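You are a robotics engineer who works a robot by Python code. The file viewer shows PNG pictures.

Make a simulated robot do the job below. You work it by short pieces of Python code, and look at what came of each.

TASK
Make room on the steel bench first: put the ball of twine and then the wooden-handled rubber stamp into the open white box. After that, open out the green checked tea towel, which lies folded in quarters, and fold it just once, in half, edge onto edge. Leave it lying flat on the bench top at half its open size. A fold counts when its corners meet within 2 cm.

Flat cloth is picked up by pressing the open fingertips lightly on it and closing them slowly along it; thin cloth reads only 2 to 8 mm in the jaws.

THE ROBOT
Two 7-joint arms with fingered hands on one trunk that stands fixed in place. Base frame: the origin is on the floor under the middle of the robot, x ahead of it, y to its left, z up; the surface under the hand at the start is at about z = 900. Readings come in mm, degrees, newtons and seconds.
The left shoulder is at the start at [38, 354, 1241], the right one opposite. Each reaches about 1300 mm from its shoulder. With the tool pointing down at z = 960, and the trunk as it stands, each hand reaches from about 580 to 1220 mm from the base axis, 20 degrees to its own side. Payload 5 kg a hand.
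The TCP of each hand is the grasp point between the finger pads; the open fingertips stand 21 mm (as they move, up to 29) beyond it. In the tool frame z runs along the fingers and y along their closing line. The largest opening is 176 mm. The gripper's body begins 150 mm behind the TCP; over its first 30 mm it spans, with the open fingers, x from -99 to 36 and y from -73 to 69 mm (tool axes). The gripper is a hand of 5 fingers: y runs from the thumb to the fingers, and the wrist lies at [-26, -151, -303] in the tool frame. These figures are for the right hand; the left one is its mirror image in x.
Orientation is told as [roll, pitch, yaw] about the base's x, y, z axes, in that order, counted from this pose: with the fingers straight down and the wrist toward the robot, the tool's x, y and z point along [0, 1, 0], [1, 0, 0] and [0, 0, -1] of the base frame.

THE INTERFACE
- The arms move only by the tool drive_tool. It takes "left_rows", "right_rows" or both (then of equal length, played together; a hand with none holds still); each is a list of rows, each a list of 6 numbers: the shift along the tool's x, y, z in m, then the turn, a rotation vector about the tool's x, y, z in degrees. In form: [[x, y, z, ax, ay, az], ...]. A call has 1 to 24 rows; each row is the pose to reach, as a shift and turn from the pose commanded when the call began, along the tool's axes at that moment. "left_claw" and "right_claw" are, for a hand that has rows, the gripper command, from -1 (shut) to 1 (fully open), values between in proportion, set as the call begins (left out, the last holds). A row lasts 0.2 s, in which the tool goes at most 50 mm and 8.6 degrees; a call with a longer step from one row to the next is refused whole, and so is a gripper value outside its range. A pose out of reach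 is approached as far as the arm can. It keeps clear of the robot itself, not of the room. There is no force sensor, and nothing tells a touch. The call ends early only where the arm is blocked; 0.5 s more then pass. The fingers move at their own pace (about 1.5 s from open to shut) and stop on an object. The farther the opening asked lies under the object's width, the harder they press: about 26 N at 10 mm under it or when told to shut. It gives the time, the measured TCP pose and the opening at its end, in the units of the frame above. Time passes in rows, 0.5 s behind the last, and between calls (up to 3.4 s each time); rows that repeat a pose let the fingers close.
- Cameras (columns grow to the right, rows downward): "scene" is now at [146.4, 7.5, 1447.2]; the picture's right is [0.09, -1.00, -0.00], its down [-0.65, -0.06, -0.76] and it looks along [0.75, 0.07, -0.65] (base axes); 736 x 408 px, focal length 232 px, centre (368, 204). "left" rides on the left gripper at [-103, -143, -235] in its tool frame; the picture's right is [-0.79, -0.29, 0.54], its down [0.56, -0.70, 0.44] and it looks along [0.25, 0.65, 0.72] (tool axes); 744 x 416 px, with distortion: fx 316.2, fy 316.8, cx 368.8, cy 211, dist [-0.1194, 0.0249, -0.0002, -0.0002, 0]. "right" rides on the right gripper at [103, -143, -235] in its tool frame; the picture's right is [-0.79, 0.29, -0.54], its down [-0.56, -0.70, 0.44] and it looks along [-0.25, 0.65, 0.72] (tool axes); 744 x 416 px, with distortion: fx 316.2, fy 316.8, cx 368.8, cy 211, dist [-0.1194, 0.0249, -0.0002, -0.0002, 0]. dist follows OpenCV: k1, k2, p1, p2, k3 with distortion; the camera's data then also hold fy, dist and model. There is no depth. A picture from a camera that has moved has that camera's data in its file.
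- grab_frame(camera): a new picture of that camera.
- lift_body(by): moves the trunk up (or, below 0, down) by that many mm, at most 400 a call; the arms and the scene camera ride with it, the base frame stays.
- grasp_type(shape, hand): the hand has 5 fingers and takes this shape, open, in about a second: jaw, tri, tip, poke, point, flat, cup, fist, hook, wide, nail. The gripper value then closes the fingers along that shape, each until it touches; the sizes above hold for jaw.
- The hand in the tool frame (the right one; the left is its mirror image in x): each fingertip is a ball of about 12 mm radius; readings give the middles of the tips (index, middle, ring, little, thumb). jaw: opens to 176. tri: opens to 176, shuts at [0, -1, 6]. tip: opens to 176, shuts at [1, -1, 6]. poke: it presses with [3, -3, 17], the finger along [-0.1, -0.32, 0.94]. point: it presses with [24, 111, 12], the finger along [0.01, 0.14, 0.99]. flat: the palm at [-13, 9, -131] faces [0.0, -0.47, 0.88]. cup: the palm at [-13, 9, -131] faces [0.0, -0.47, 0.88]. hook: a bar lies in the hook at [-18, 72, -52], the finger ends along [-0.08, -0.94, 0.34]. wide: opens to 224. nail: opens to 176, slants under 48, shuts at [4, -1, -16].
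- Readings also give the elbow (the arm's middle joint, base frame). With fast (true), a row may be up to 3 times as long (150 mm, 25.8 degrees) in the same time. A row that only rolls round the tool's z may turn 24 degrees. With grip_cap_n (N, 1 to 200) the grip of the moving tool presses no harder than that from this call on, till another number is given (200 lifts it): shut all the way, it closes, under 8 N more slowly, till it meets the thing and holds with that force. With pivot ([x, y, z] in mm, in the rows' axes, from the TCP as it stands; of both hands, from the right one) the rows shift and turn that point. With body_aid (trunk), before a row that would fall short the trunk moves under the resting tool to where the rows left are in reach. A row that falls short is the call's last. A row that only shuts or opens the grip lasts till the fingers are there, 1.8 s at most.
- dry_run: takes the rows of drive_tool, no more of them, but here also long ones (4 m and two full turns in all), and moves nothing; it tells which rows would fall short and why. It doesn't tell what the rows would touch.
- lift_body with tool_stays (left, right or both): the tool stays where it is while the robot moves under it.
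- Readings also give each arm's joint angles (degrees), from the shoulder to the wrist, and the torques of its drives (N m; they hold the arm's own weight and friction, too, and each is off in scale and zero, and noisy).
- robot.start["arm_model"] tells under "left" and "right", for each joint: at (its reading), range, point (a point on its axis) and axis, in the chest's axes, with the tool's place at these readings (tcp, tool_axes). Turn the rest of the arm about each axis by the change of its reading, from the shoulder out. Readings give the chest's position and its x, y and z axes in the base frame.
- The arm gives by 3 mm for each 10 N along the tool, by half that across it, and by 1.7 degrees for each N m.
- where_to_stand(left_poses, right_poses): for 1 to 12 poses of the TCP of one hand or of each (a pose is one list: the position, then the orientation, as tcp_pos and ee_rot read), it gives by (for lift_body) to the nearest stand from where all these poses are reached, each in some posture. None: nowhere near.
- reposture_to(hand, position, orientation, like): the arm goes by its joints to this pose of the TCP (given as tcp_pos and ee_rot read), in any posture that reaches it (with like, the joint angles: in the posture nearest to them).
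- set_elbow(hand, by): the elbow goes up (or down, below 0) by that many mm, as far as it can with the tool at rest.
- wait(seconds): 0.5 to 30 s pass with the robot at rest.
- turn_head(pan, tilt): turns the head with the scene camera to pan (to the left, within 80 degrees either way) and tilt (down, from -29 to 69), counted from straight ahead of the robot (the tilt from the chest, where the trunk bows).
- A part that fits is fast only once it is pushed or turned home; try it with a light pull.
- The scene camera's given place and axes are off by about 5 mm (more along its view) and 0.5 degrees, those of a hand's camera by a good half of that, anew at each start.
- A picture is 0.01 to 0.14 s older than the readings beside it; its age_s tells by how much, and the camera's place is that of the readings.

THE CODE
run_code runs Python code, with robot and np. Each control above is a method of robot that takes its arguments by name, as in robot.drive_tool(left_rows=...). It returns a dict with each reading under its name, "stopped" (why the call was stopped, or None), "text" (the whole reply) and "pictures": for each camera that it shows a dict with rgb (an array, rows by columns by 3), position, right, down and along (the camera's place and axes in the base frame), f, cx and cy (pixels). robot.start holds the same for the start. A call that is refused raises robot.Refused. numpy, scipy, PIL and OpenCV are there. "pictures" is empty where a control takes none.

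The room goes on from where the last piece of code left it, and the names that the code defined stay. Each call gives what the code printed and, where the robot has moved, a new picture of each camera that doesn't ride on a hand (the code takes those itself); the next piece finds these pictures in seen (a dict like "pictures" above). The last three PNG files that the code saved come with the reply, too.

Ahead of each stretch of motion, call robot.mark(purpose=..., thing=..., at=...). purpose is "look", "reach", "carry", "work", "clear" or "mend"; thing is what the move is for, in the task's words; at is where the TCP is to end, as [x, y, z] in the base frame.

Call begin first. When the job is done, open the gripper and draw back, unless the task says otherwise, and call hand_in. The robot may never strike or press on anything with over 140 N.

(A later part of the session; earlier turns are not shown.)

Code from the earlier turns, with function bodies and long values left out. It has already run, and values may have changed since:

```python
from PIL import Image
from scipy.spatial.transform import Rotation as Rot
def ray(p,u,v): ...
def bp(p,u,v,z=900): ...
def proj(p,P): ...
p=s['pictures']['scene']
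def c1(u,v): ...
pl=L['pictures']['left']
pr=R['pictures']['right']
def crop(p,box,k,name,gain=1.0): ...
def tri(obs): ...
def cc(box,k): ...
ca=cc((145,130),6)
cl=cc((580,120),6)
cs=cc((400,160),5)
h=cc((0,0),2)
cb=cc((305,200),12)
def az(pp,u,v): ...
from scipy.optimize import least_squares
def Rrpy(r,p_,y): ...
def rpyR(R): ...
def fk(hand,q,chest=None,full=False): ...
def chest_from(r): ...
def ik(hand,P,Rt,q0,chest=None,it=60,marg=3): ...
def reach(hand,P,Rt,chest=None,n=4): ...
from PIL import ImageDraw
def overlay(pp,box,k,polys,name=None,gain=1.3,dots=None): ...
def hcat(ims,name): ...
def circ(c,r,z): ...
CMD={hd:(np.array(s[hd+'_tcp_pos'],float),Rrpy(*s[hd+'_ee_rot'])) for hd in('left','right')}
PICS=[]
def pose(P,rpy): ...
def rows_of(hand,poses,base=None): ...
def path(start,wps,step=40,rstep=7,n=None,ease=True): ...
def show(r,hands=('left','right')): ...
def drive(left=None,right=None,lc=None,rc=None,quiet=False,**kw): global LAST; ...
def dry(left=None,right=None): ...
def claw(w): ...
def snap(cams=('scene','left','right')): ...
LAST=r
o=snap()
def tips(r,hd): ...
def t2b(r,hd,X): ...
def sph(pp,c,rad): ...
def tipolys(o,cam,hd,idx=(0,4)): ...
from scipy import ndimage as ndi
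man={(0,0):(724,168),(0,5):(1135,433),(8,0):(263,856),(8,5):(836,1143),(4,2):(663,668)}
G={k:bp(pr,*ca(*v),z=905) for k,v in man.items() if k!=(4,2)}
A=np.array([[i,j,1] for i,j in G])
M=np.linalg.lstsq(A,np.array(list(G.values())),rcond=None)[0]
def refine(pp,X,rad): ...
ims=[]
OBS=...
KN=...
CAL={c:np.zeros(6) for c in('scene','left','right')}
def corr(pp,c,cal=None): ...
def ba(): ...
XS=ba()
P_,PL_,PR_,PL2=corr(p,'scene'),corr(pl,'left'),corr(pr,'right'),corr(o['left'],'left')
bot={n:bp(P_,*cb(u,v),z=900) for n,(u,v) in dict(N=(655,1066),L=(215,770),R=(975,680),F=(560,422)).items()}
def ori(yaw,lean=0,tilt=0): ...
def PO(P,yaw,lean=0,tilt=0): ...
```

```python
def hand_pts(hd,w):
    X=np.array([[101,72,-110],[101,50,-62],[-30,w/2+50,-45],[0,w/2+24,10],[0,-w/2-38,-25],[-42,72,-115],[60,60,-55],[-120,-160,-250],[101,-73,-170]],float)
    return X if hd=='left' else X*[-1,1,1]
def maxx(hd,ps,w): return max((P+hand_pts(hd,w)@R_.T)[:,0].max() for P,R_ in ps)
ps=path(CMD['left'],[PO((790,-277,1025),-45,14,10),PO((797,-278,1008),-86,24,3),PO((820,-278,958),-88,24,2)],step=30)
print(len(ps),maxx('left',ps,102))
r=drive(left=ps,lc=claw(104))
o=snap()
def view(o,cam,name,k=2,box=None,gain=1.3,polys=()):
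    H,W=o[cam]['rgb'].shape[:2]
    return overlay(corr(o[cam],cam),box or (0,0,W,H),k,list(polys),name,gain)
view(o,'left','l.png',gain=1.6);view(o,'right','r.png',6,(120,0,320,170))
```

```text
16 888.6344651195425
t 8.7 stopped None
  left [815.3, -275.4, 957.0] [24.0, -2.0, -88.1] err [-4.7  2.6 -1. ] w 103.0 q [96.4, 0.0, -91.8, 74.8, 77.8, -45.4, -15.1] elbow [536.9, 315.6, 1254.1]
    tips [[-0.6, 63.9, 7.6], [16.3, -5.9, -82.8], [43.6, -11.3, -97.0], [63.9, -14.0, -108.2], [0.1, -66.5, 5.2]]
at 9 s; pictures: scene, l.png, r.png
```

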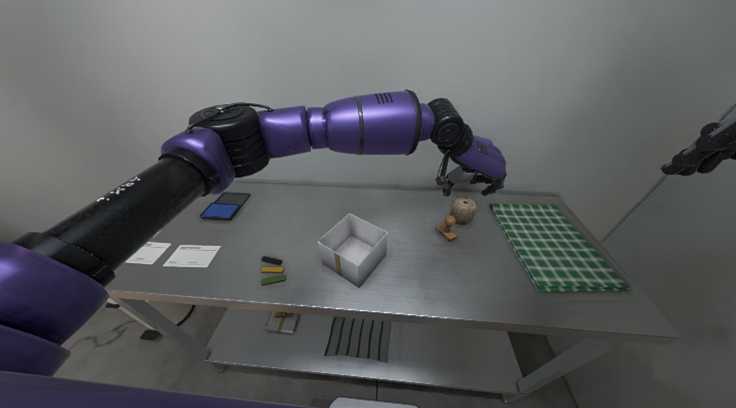

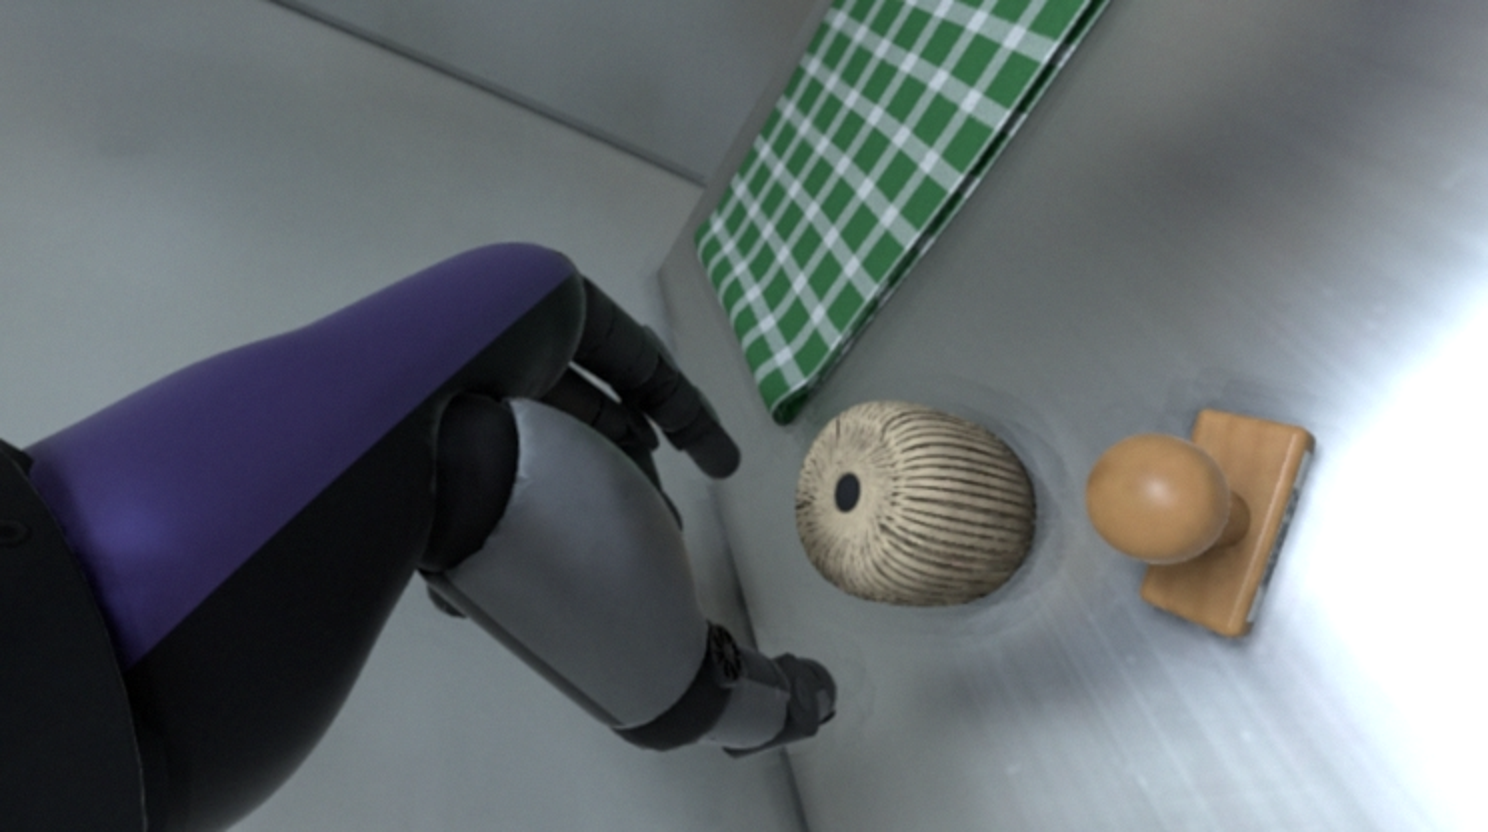

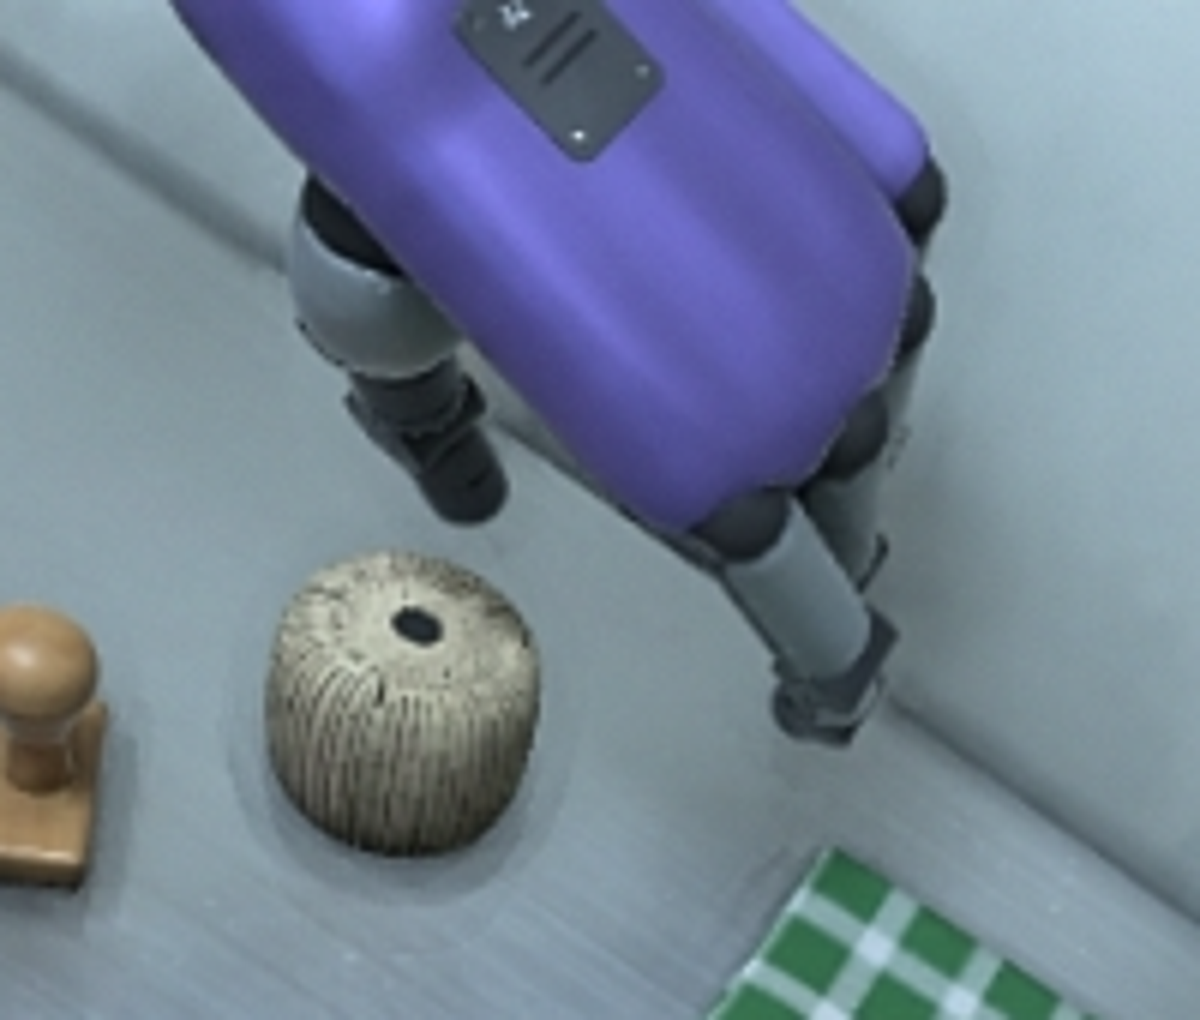

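```python
print(r['text'])
for P,R_ in ps: print(P,rpyR(R_),P+R_@[0,64,7],P+R_@[0,-66,5])
o=snap()
SL,SR,SS=corr(o['left'],'left'),corr(o['right'],'right'),corr(o['scene'],'scene')
print(tri([(SL,*h(847,492)),(SR,*cc((120,0),6)(418,625))]))
print(tri([(SL,*h(1158,497)),(PR_,*cc((100,70),9)(228,368)),(PL_,*cl(421,1212))]))
view(o,'right','r.png',6,(120,0,320,170),polys=tipolys(o,'right','left'))
view(o,'scene','a.png',7,(410,110,540,250),polys=tipolys(o,'scene','left'))
view(o,'left','l.png',8,(340,80,480,230),gain=1.8)
```

```text
time_s: 8.7
left_tcp_pos: [815.3, -275.4, 957.0]
left_ee_rot: [24.0, -2.0, -88.1]
left_grip_width: 103.0
left_shape: tip
left_fingertips: [[-0.6, 63.9, 7.6], [16.3, -5.9, -82.8], [43.6, -11.3, -97.0], [63.9, -14.0, -108.2], [0.1, -66.5, 5.2]]
left_joint angles: [96.4, 0.0, -91.8, 74.8, 77.8, -45.4, -15.1]
left_joint torques: [47.99, 4.53, 39.07, 1.27, -1.08, 4.3, 0.79]
left_elbow: [536.9, 315.6, 1254.1]
right_tcp_pos: [499.5, -577.6, 1201.5]
right_ee_rot: [0.2, 0.3, 0.0]
right_grip_width: 175.6
right_shape: jaw
right_fingertips: [[10.8, 100.1, 5.4], [-19.1, 100.6, 6.7], [-47.5, 101.2, 0.3], [-75.1, 98.0, -32.2], [0.7, -101.1, 4.1]]
right_joint angles: [42.1, 124.0, -15.7, 130.4, 109.6, -58.0, 30.0]
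right_joint torques: [19.11, 30.49, 29.05, -21.2, -2.15, 4.88, -0.17]
right_elbow: [-99.0, -775.8, 1472.7]
left joints allow a turn about the tool's z of: [50.0, -120.0]
trunk travel left (down, up): [-400.0, 401.0]
chest position: [34.7, -0.4, 1238.4]
chest axes: [[0.9963, 0.0, -0.0858], [0.0, 1.0, 0.0001], [0.0858, -0.0001, 0.9963]]
head pan, tilt: [5.0, 40.0]
[ 801.1 -275.2 1030. ] [  1.3 -15.   -3.7] [ 864.6 -279.2 1039.7] [ 738.8 -271.  1008.1]
[ 798.  -275.6 1029.6] [  3.6 -14.7 -10.6] [ 860.7 -286.8 1039.1] [ 736.6 -263.8 1008.1]
[ 795.4 -275.9 1029.1] [  5.9 -14.2 -17.3] [ 856.4 -294.2 1038.1] [ 735.6 -256.7 1008. ]
[ 793.2 -276.2 1028.3] [  8.1 -13.5 -24.1] [ 851.9 -301.3 1036.6] [ 735.9 -249.8 1008.1]
[ 791.5 -276.5 1027.4] [ 10.1 -12.6 -30.8] [ 847.1 -308.1 1034.6] [ 737.6 -243.3 1008.2]
[ 790.5 -276.7 1026.3] [ 12.  -11.5 -37.4] [ 842.2 -314.5 1032.4] [ 740.5 -237.2 1008.4]
[ 790.  -277.  1025.2] [ 13.7 -10.2 -44. ] [ 837.3 -320.4 1029.8] [ 744.7 -231.6 1008.7]
[ 790.1 -277.2 1024. ] [ 15.4  -9.  -50.6] [ 832.4 -325.6 1027.4] [ 750.2 -226.6 1009. ]
[ 790.4 -277.4 1022.9] [ 17.1  -8.1 -57.1] [ 827.  -330.2 1025.3] [ 756.6 -222.2 1008.9]
[ 791.  -277.5 1021.6] [ 18.8  -7.2 -63.7] [ 821.5 -334.2 1023. ] [ 763.6 -218.6 1008.6]
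[ 791.7 -277.7 1019.8] [ 20.5  -6.2 -70.2] [ 815.8 -337.4 1020.2] [ 771.3 -215.8 1008. ]
[ 792.9 -277.8 1017.3] [ 22.1  -5.1 -76.7] [ 810.3 -339.8 1016.6] [ 779.7 -213.8 1006.8]
[ 794.9 -278.  1012.9] [ 23.5  -3.8 -83.1] [ 805.4 -341.4 1010.7] [ 789.  -212.6 1003.9]
[ 803.4 -278.   994. ] [ 24.1  -2.5 -87.2] [ 809.4 -342.   990.4] [ 802.2 -212.2  986.6]
[ 815.3 -278.   968.3] [ 24.   -2.1 -87.9] [ 820.4 -342.   964.2] [ 814.9 -212.2  961.3]
[ 820. -278.  958.] [ 24.  -2. -88.] [ 825.1 -342.   953.8] [ 819.7 -212.2  951.1]
(array([ 738.9, -249.9,  970.8]), [1.0, 1.0])
(array([ 660. , -189.6,  961.3]), [2.1, 1.4, 1.0])
at 9 s; pictures: r.png, a.png, l.png
```

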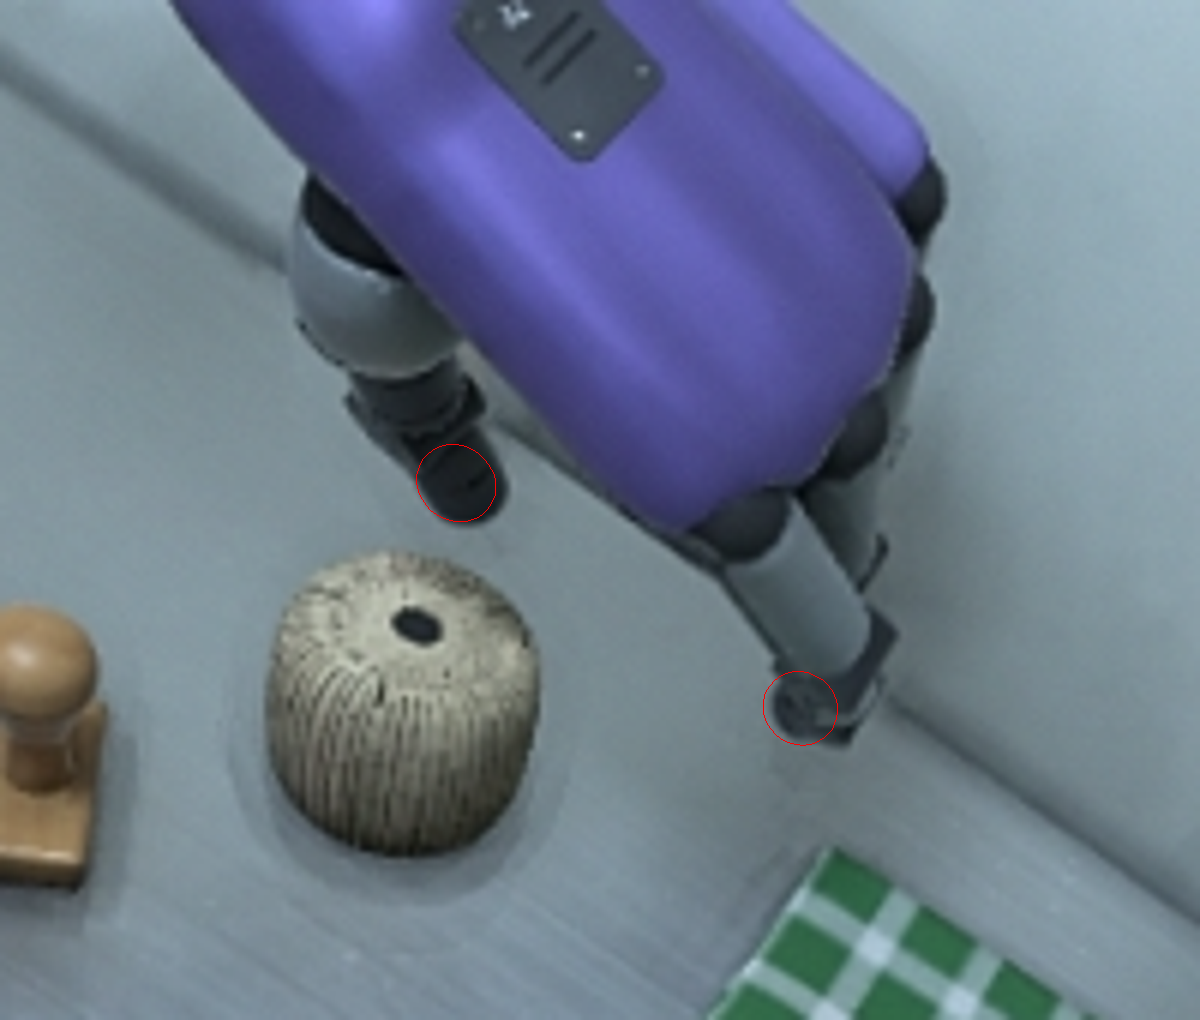

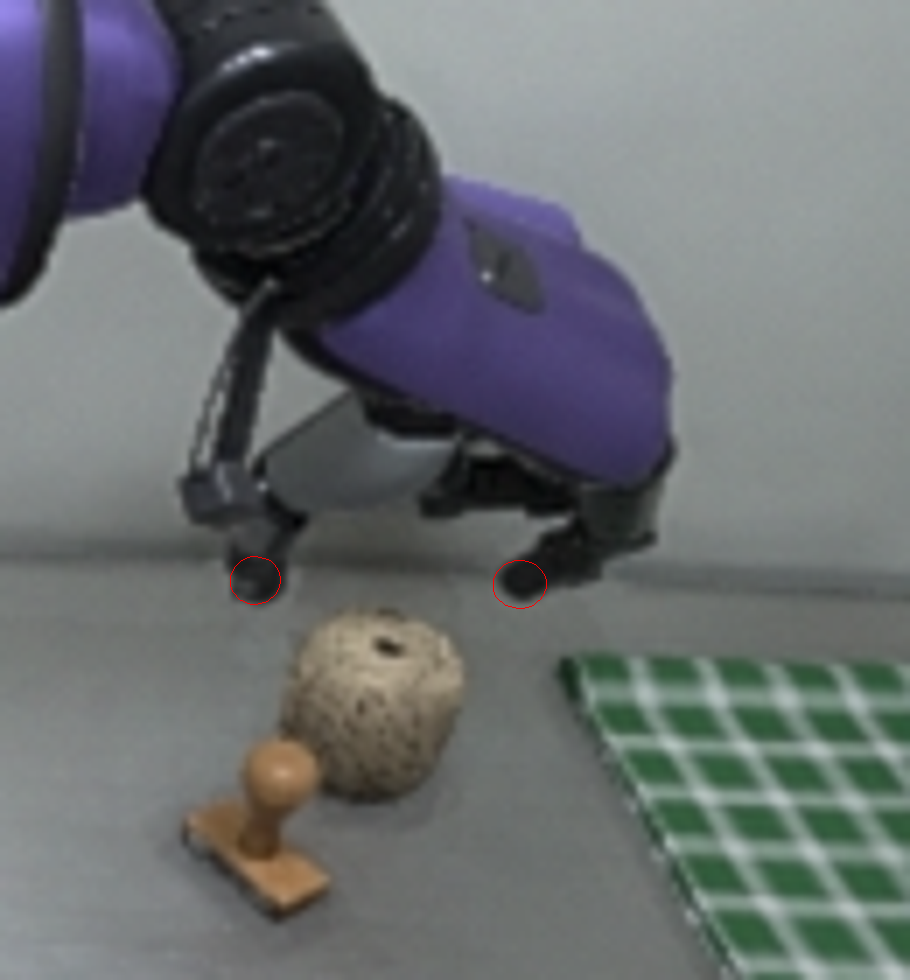

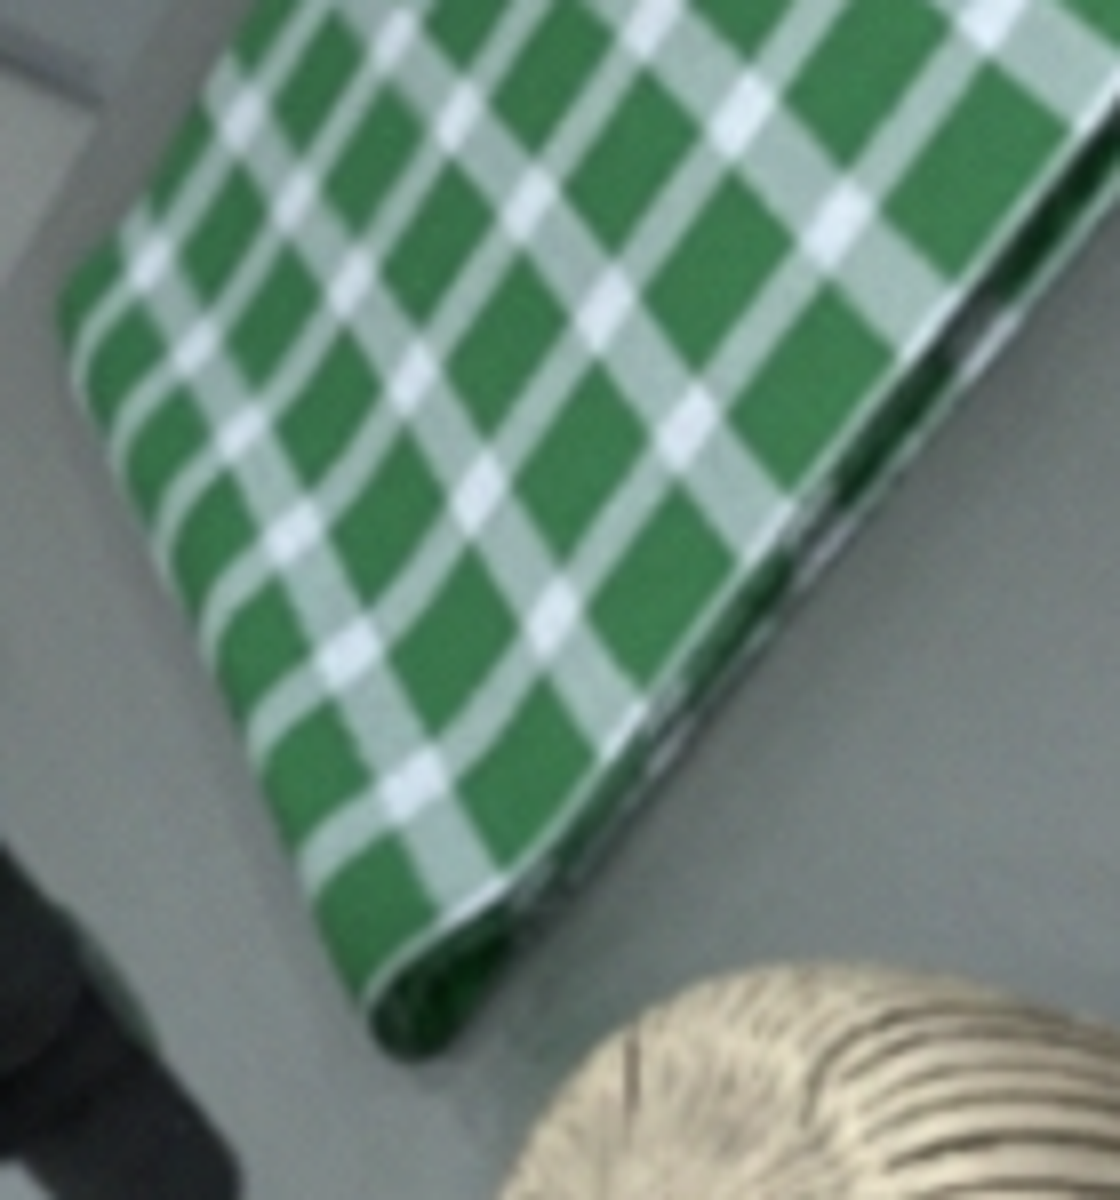

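```python
def campose(o,hd):
    pp=o[hd];Rt=Rrpy(*o['r'][hd+'_ee_rot']);off=np.array([-103 if hd=='left' else 103,-143,-235.])
    return pp['position']-Rt@off
print(campose(o,'left'),campose(PICS[1],'left'),PICS[1]['r']['left_tcp_pos'])
robot.mark(purpose='reach',thing='ball of twine',at=[739,-250,957])
ps=path(CMD['left'],[PO((800,-258,960),-85,19,3),PO((738,-250,957),-80,6,3)],step=22,rstep=5)
print(len(ps))
r=drive(left=ps,lc=claw(112))
o=snap()
view(o,'left','l.png',gain=1.6,polys=tipolys(o,'left','left'));view(o,'right','r.png',6,(100,0,300,170),polys=tipolys(o,'right','left'))
```

```text
[ 815.1 -275.7  958.1] [ 769.7   30.4 1236.2] [769.4, 28.2, 1237.0]
6
t 10.4 stopped None
  left [734.6, -247.3, 957.2] [6.0, -3.2, -80.1] err [-3.4  2.7  0.2] w 109.9 q [94.7, 4.4, -88.5, 80.7, 86.8, -51.0, -4.7] elbow [539.8, 357.1, 1247.0]
    tips [[0.2, 68.1, 7.0], [16.3, -5.9, -82.8], [43.6, -11.3, -97.0], [63.9, -14.0, -108.2], [0.7, -68.9, 4.8]]
at 10 s; pictures: scene, l.png, r.png
```

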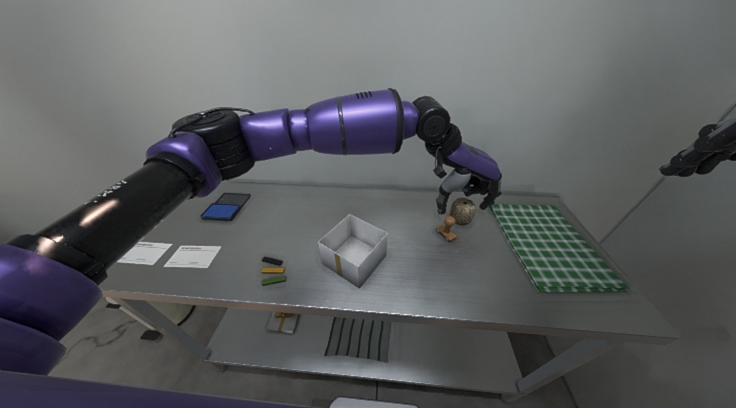

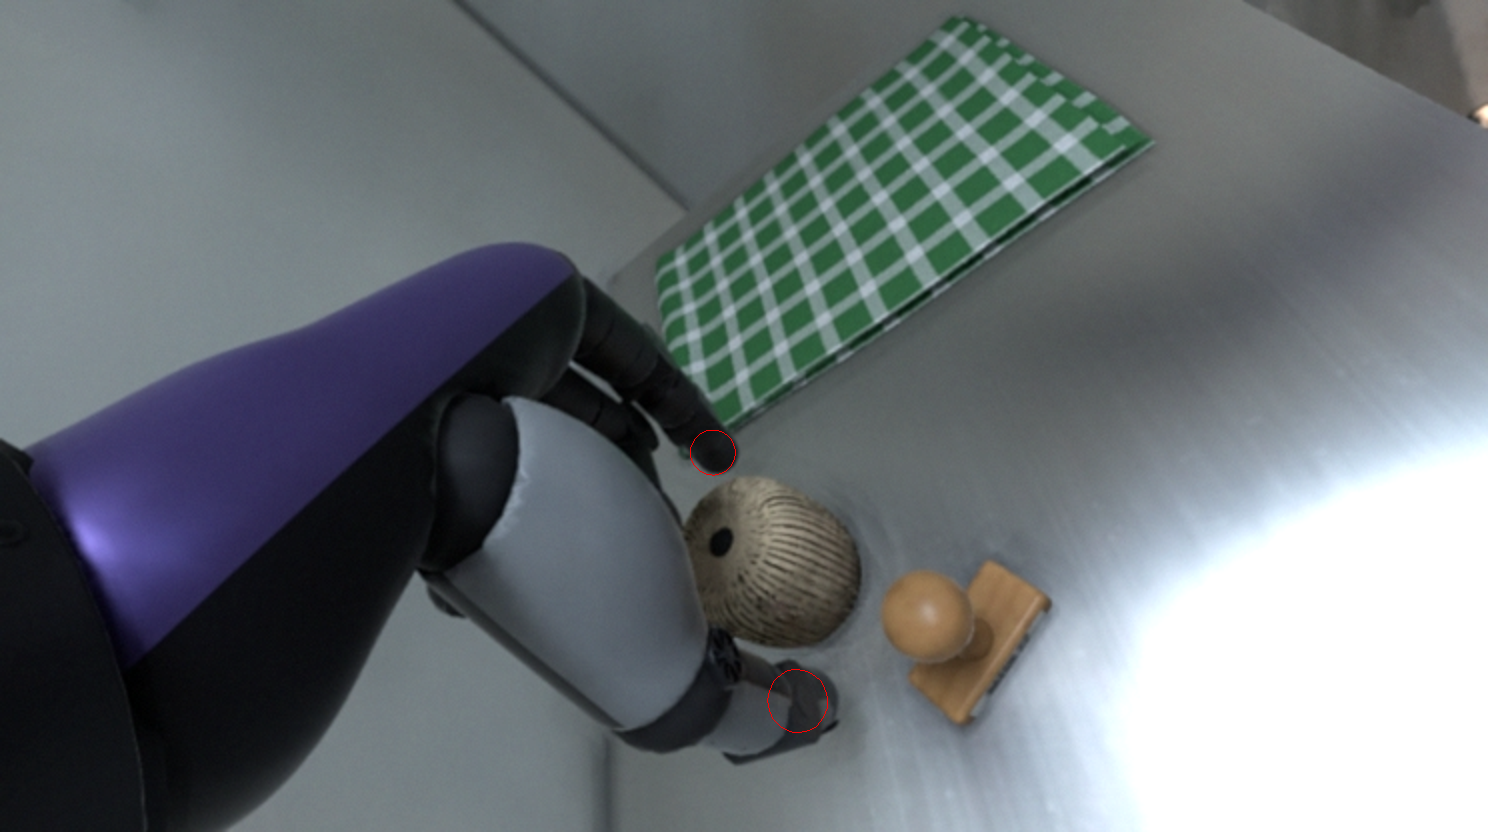

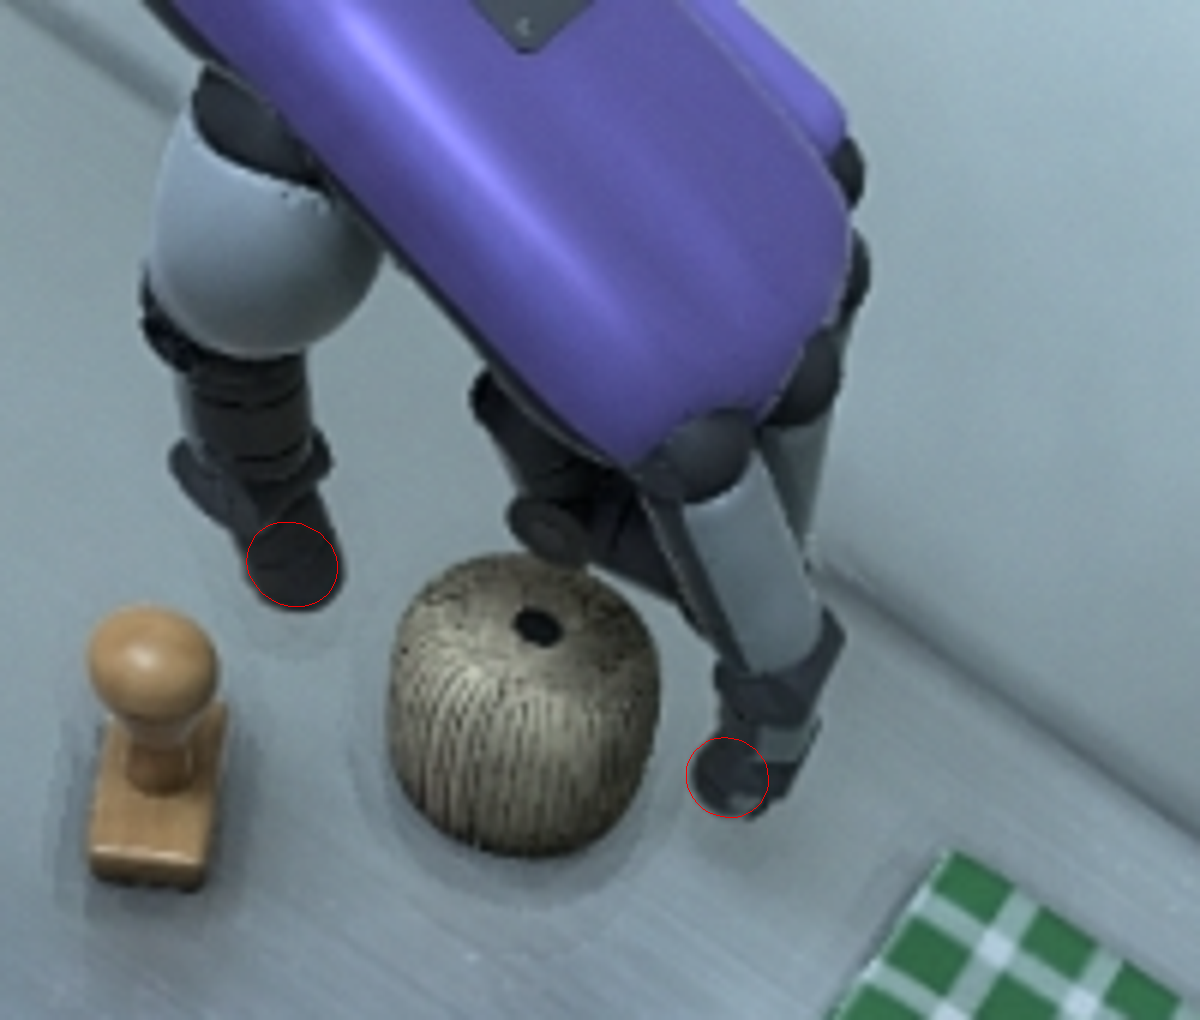

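```python
def sync(hd,r=None,rot=False):
    r=r or LAST
    CMD[hd]=(np.array(r[hd+'_tcp_pos'],float),Rrpy(*r[hd+'_ee_rot']) if rot else CMD[hd][1])
sync('left')
g=PO((738,-250,956),-80,6,3)
r=drive(left=[g]*6,lc=-1,grip_cap_n=10)
o=snap()
view(o,'right','r.png',6,(100,0,300,170),polys=tipolys(o,'right','left'))
```

```text
t 12.1 stopped None
  left [737.7, -250.3, 956.1] [5.8, -3.1, -80.1] err [-0.3 -0.3  0.1] w 68.2 q [94.5, 3.9, -88.4, 79.7, 87.0, -51.1, -5.4] elbow [537.2, 351.9, 1247.1]
    tips [[-1.1, 46.1, 7.4], [16.3, -5.9, -82.8], [43.6, -11.3, -97.0], [63.9, -14.0, -108.2], [-0.2, -50.4, 5.6]]
at 12 s; pictures: scene, r.png
```

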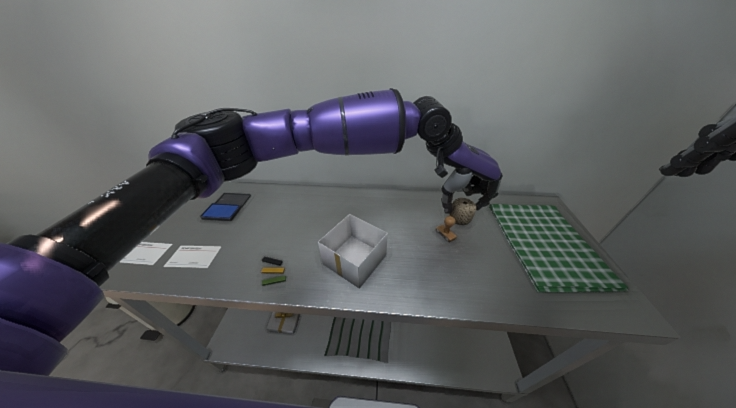

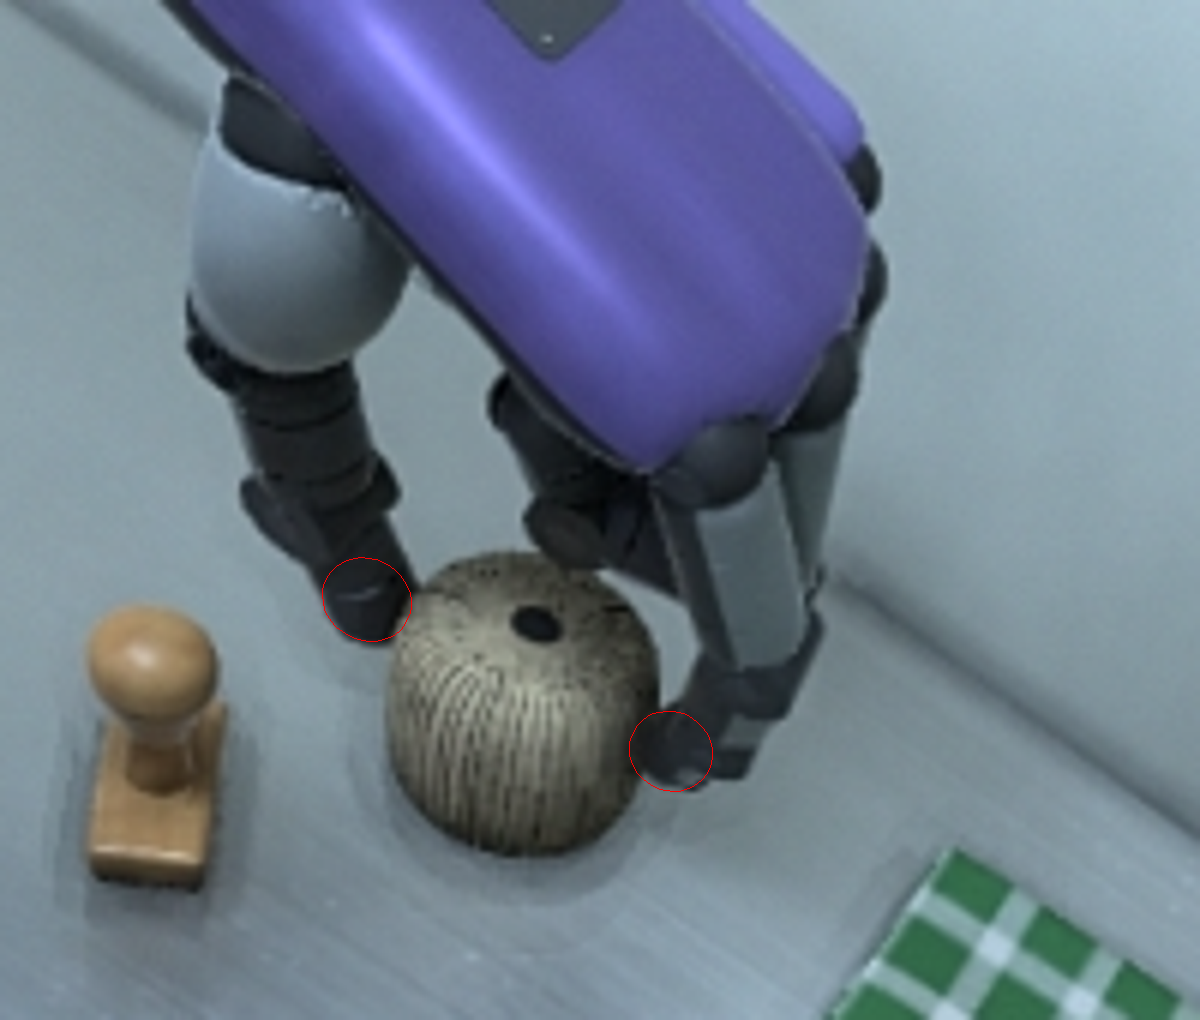

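```python
robot.mark(purpose='carry',thing='ball of twine',at=[533,89,978])
ps=path(CMD['left'],[PO((740,-250,1010),-80,6,3),PO((715,-205,1085),-80,6,3),PO((570,35,1100),-79,5,3),PO((534,87,1068),-79,4,3)],step=40)
r=drive(left=ps)
o=snap()
rim=np.array([[455.2,59.5,995],[520.3,171.7,995],[634,106.6,995],[567.8,-6.3,995],[455.2,59.5,995]])
def dens(P,n=10): return np.concatenate([np.linspace(P[i],P[i+1],n) for i in range(len(P)-1)])
view(o,'left','l.png',gain=1.3,polys=tipolys(o,'left','left')+[(dens(rim),'red')]);view(o,'scene','a.png',6,(280,130,440,300),polys=tipolys(o,'scene','left')+[(rim,'red')])
```

```text
t 15.4 stopped None
  left [533.8, 87.9, 1066.3] [4.2, -3.4, -79.1] err [-0.2  0.9 -1.7] w 62.3 q [101.2, 48.0, -80.2, 129.4, 95.9, -58.2, 3.8] elbow [395.1, 700.8, 1291.0]
    tips [[-0.1, 43.8, 7.3], [14.2, -3.9, -103.0], [43.5, -8.0, -113.8], [65.3, -10.3, -122.5], [0.1, -48.2, 5.0]]
at 15 s; pictures: scene, l.png, a.png
```

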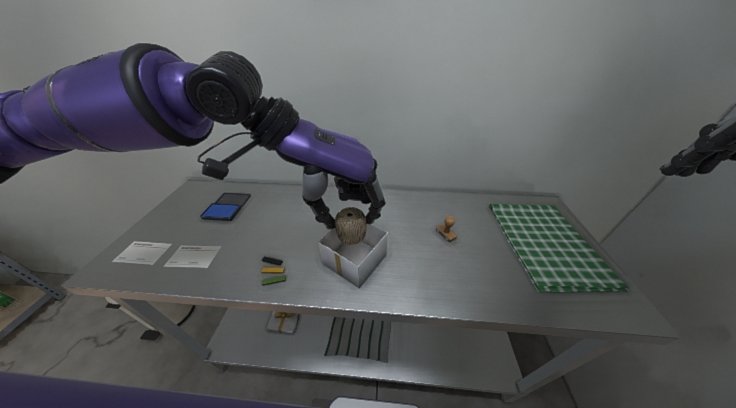

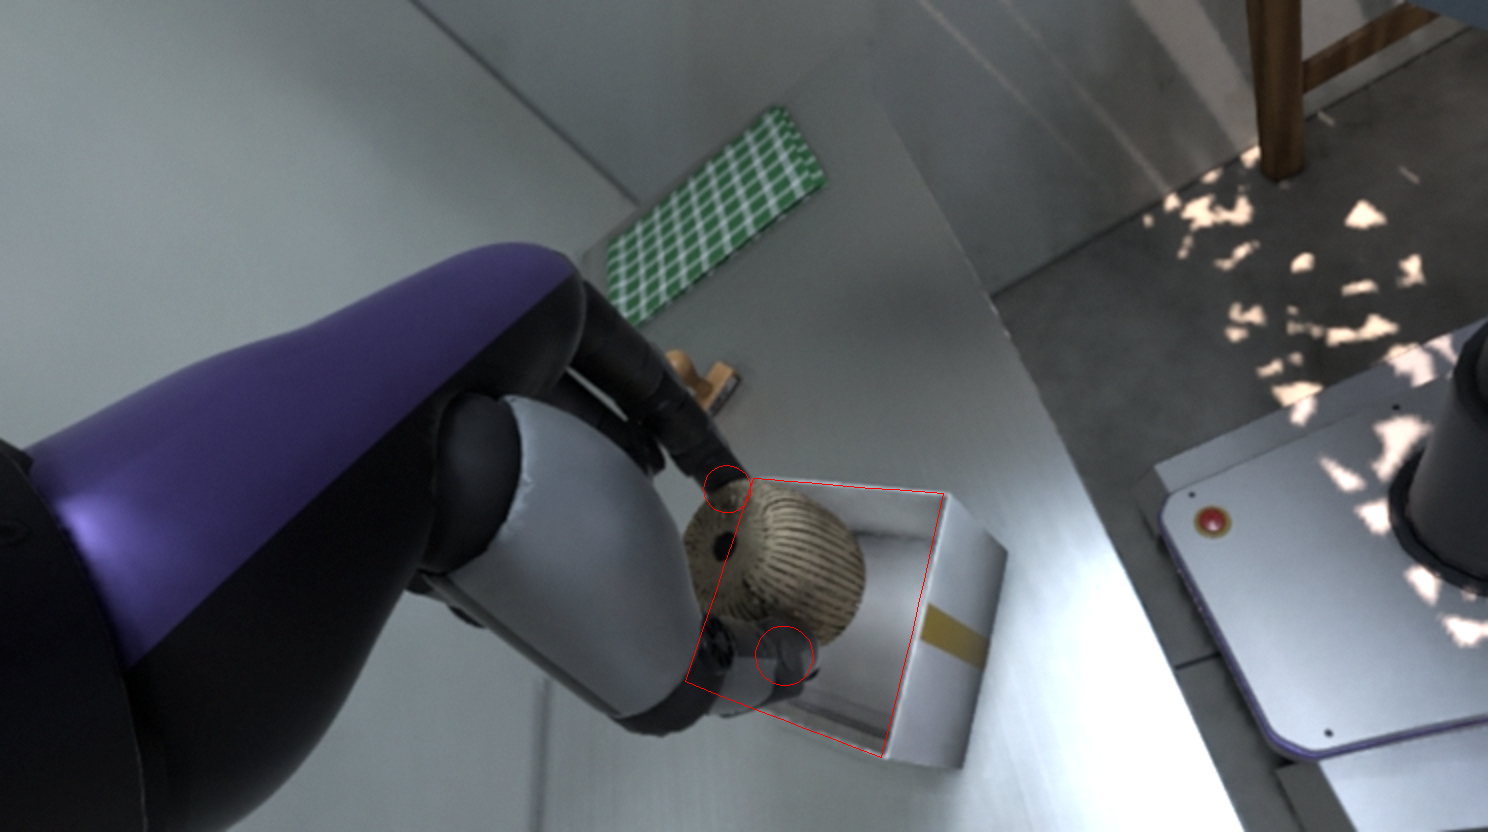

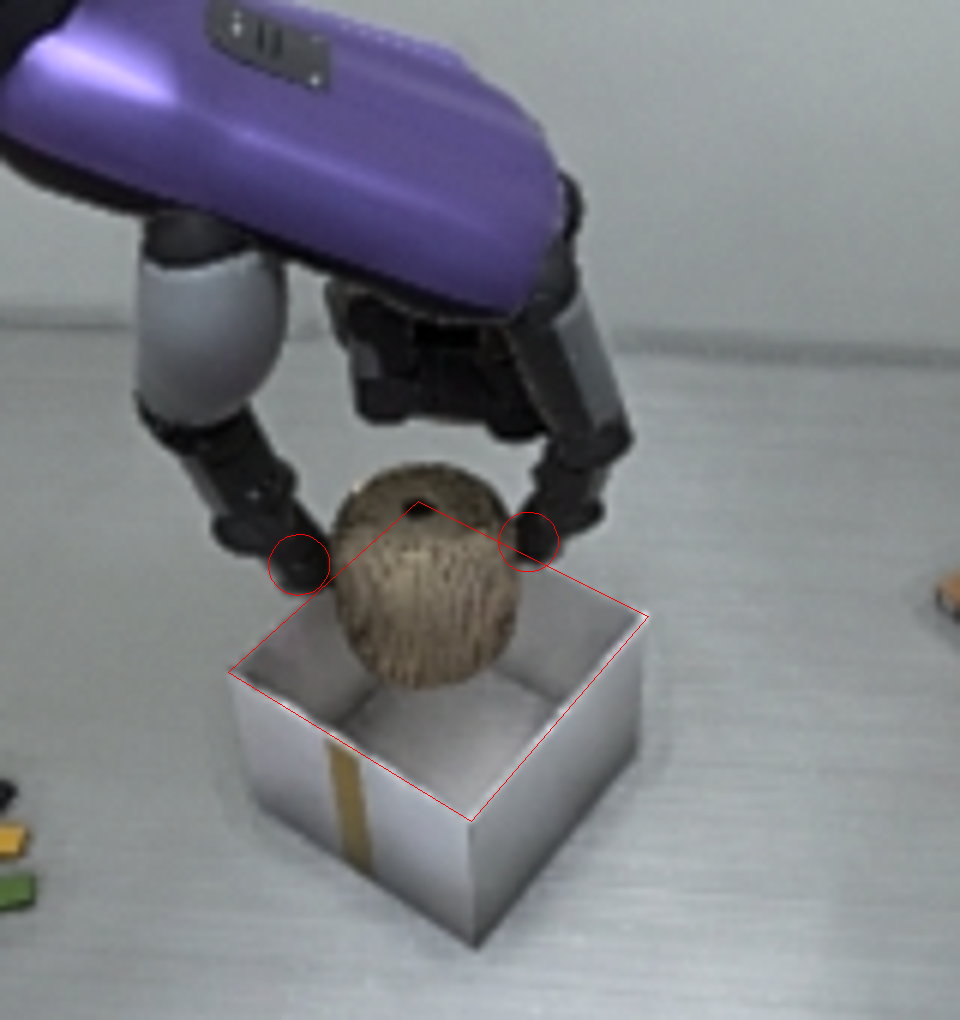

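```python
SS=corr(o['scene'],'scene');rr=o['r'];Rt=Rrpy(*rr['left_ee_rot']);P=np.array(rr['left_tcp_pos'])
def onplane(pp,u,v,x0=0):
    d=Rt.T@ray(pp,u,v);oo=Rt.T@(pp['position']-P);return oo+d*(x0-oo[0])/d[0]
c6=cc((280,130),6)
for n,uv,x0 in[('DIP',(597,515),-2),('PIP',(625,435),-6),('itip',(560,548),0),('IP',(215,530),0),('MCP',(140,405),0),('ttip',(272,575),0)]: print(n,onplane(SS,*c6(*uv),x0))
SL=corr(o['left'],'left')
X,e=tri([(SS,*c6(418,508)),(SL,*h(724,547))]);print(X,e,Rt.T@(X-P))
for n,a,b in[('N',(472,821),(945,492)),('L',(229,672),(882,757)),('R',(649,616),(752,477))]: print(n,tri([(SS,*c6(*a)),(SL,*h(*b))]))
```

```text
DIP [-2.  71.6 -6.1]
PIP [ -6.   82.5 -52.6]
itip [ 0.  56.3 13.4]
IP [  0.  -76.1 -21. ]
MCP [  0.  -87.8 -88.9]
ttip [  0.  -59.8   9. ]
[ 535.2   87.7 1082. ] [1.4, 1.4] [  2.5   1.4 -15.6]
N (array([454.3,  59.2, 996.1]), [0.3, 0.3])
L (array([520.1, 171.5, 995.6]), [0.2, 0.2])
R (array([567.6,  -6.7, 996. ]), [0.3, 0.3])
at 15 s; pictures: none, as the robot has not moved
```

```python
BC=np.array([544.,82.6]);ba_=np.radians(59.7);e1=np.array([np.cos(ba_),np.sin(ba_)]);e2=np.array([-e1[1],e1[0]]);RIM=996
def fing(op):
    segs=[[(0,-48-op,5,12),(0,-62-op*.7,-21,14),(0,-70-op*.3,-70,17)],[(0,44+op,7,12),(-2,61+op*.8,-10,11),(-6,71+op*.5,-50,12)]]
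    return np.concatenate([dens(np.array(x,float),12) for x in segs])
def clear(P,R_,F):
    X=P+F[:,:3]@R_.T;d=63.5-np.maximum(abs((X[:,:2]-BC)@e1),abs((X[:,:2]-BC)@e2))
    dz=np.maximum(X[:,2]-RIM,0)
    return (np.where(d>0,np.hypot(d,dz),np.where(dz>0,dz,d))-F[:,3]).min()
for z in(985,978,972,965):
  best=max((clear(np.r_[BC+a*e1+b*e2,z],ori(y,l,t),fing(6)),a,b,y,l,t) for a in range(-8,9,2) for b in(12,) for y in range(-86,-72,2) for l in(-4,0,4) for t in(-3,0,3))
  print(z,best,BC+best[1]*e1+best[2]*e2)
```

```text
985 (np.float64(0.20207000858734858), 2, 12, -82, -4, -3) [534.6  90.4]
978 (np.float64(-2.0492728003079588), 2, 12, -80, -4, -3) [534.6  90.4]
972 (np.float64(-3.4254527020714978), 2, 12, -80, -4, -3) [534.6  90.4]
965 (np.float64(-4.138538535602237), 2, 12, -80, -4, -3) [534.6  90.4]
at 15 s; pictures: none, as the robot has not moved
```

```python
sync('left')
g=PO((534.6,90.4,975),-80,-2,-1)
r=drive(left=path(CMD['left'],[PO((534.6,90.4,1020),-80,0,0),g],step=22))
o=snap()
view(o,'left','l.png',4,(250,170,560,400),gain=1.3,polys=[(dens(rim),'red')]);view(o,'scene','a.png',6,(280,130,440,300),polys=[(rim,'red')])
```

```text
t 16.9 stopped None
  left [535.7, 89.2, 976.7] [-2.3, 1.2, -79.9] err [ 1.1 -1.2  1.7] w 62.3 q [95.6, 45.5, -85.0, 125.4, 95.6, -58.4, 0.3] elbow [414.2, 686.5, 1249.6]
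    tips [[-0.1, 43.8, 7.3], [14.2, -3.9, -103.0], [43.5, -8.0, -113.8], [65.3, -10.3, -122.5], [0.1, -48.2, 5.0]]
at 17 s; pictures: scene, l.png, a.png
```

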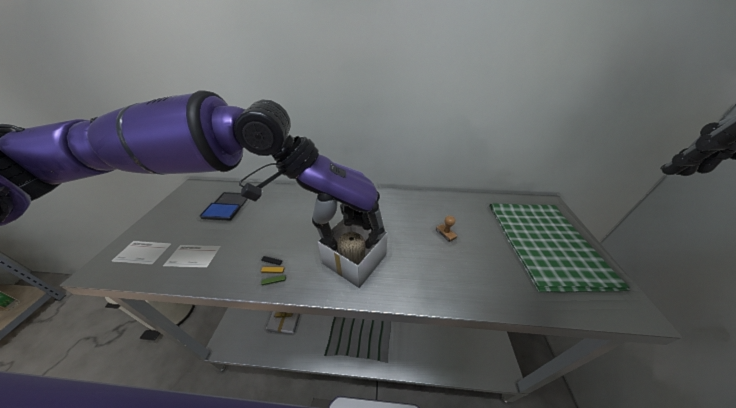

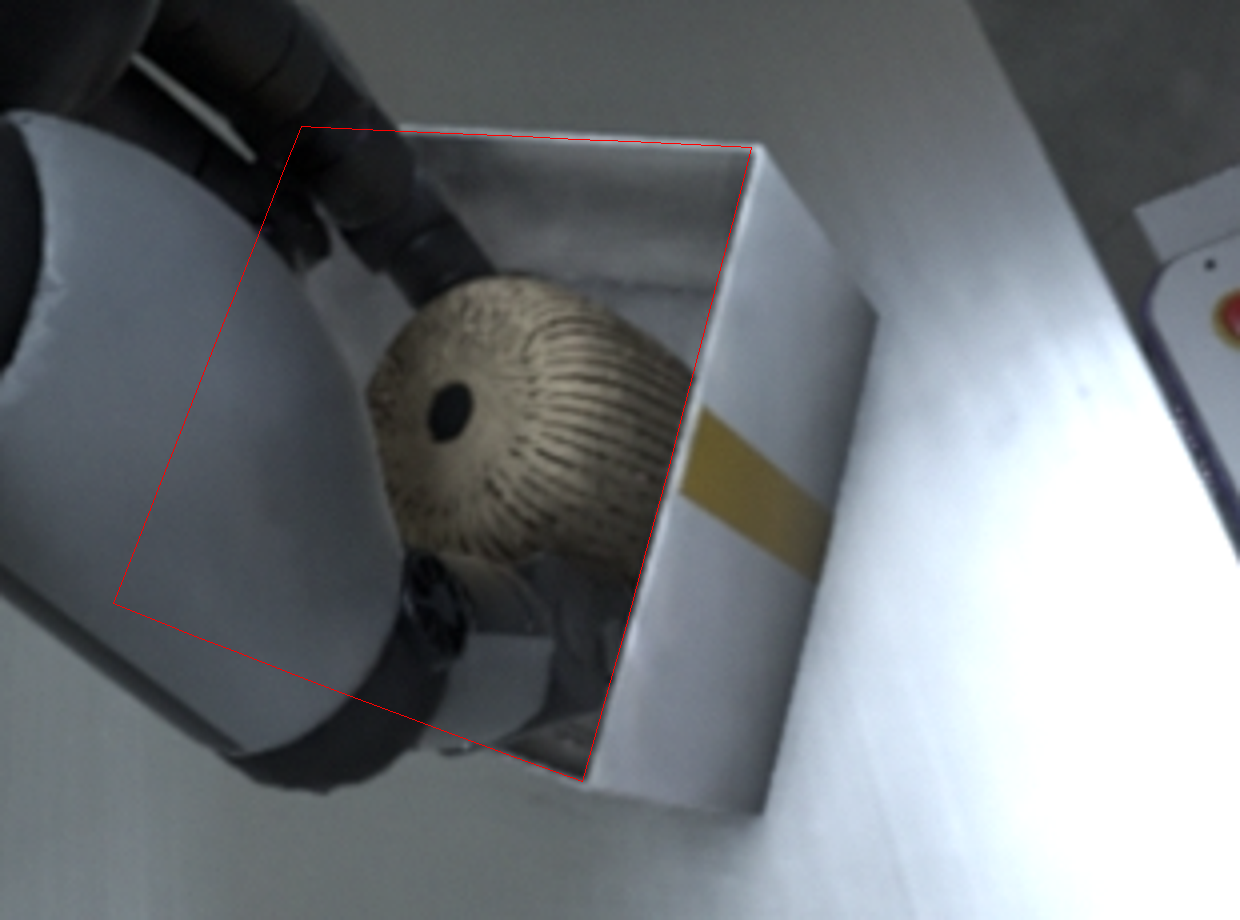

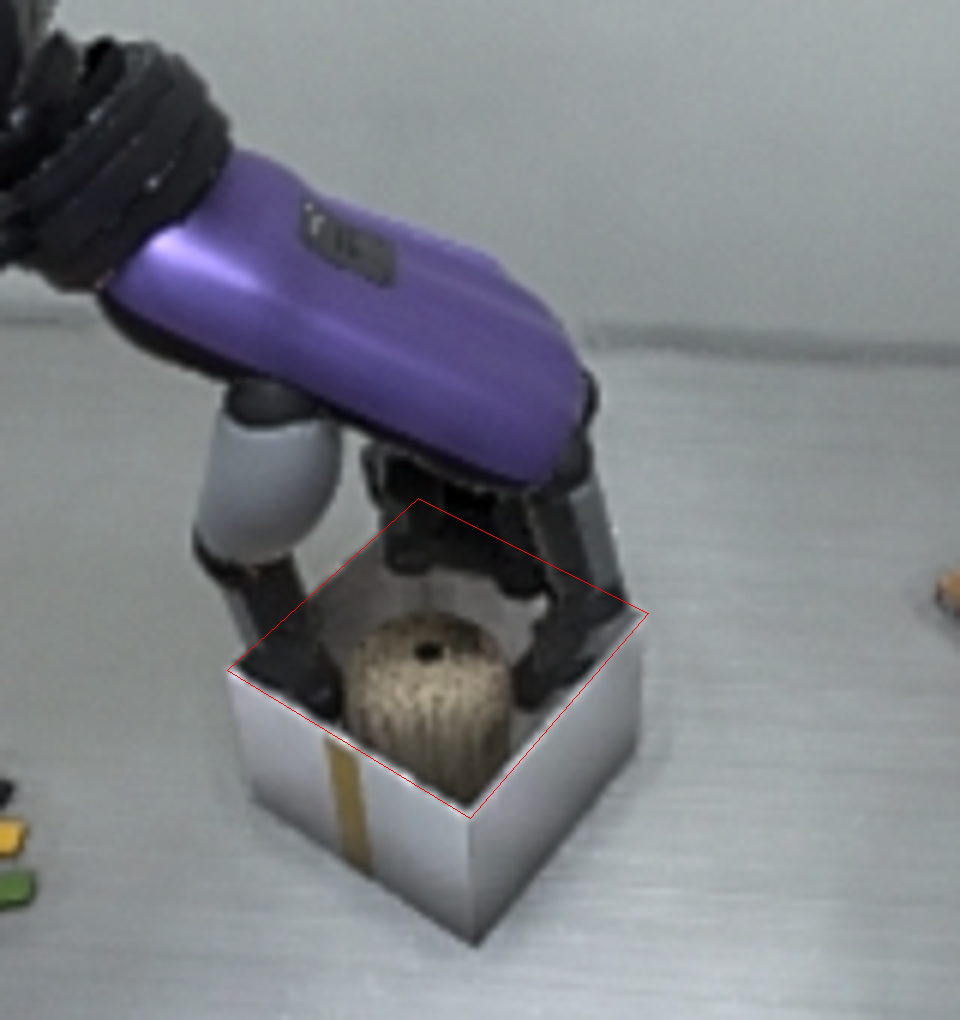

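```python
g=PO((534.2,90.8,963),-80,-3,-2)
r=drive(left=path(CMD['left'],[g],n=2))
robot.mark(purpose='clear',thing='ball of twine',at=[535,90,1060])
r=drive(left=[g]*3,lc=claw(77))
o=snap()
view(o,'scene','a.png',6,(280,130,440,300),polys=[(rim,'red')])
```

```text
t 17.6 stopped None
  left [534.9, 90.3, 964.5] [-3.2, 2.2, -80.0] err [ 0.7 -0.5  1.5] w 61.7 q [94.8, 44.9, -85.6, 124.6, 95.6, -58.8, 0.1] elbow [416.4, 678.3, 1247.2]
    tips [[-0.1, 43.8, 7.3], [14.2, -3.9, -103.0], [43.5, -8.0, -113.8], [65.3, -10.3, -122.5], [0.1, -48.2, 5.0]]
t 19.5 stopped None
  left [535.2, 90.5, 964.7] [-3.1, 2.0, -79.9] err [ 1.  -0.3  1.7] w 74.5 q [94.8, 45.0, -85.5, 124.7, 95.5, -58.8, 0.1] elbow [416.4, 678.3, 1247.2]
    tips [[-0.8, 49.2, 7.8], [14.4, -6.9, -83.2], [42.8, -13.2, -97.5], [63.5, -14.5, -108.5], [-0.2, -51.1, 5.5]]
at 20 s; pictures: scene, a.png
```

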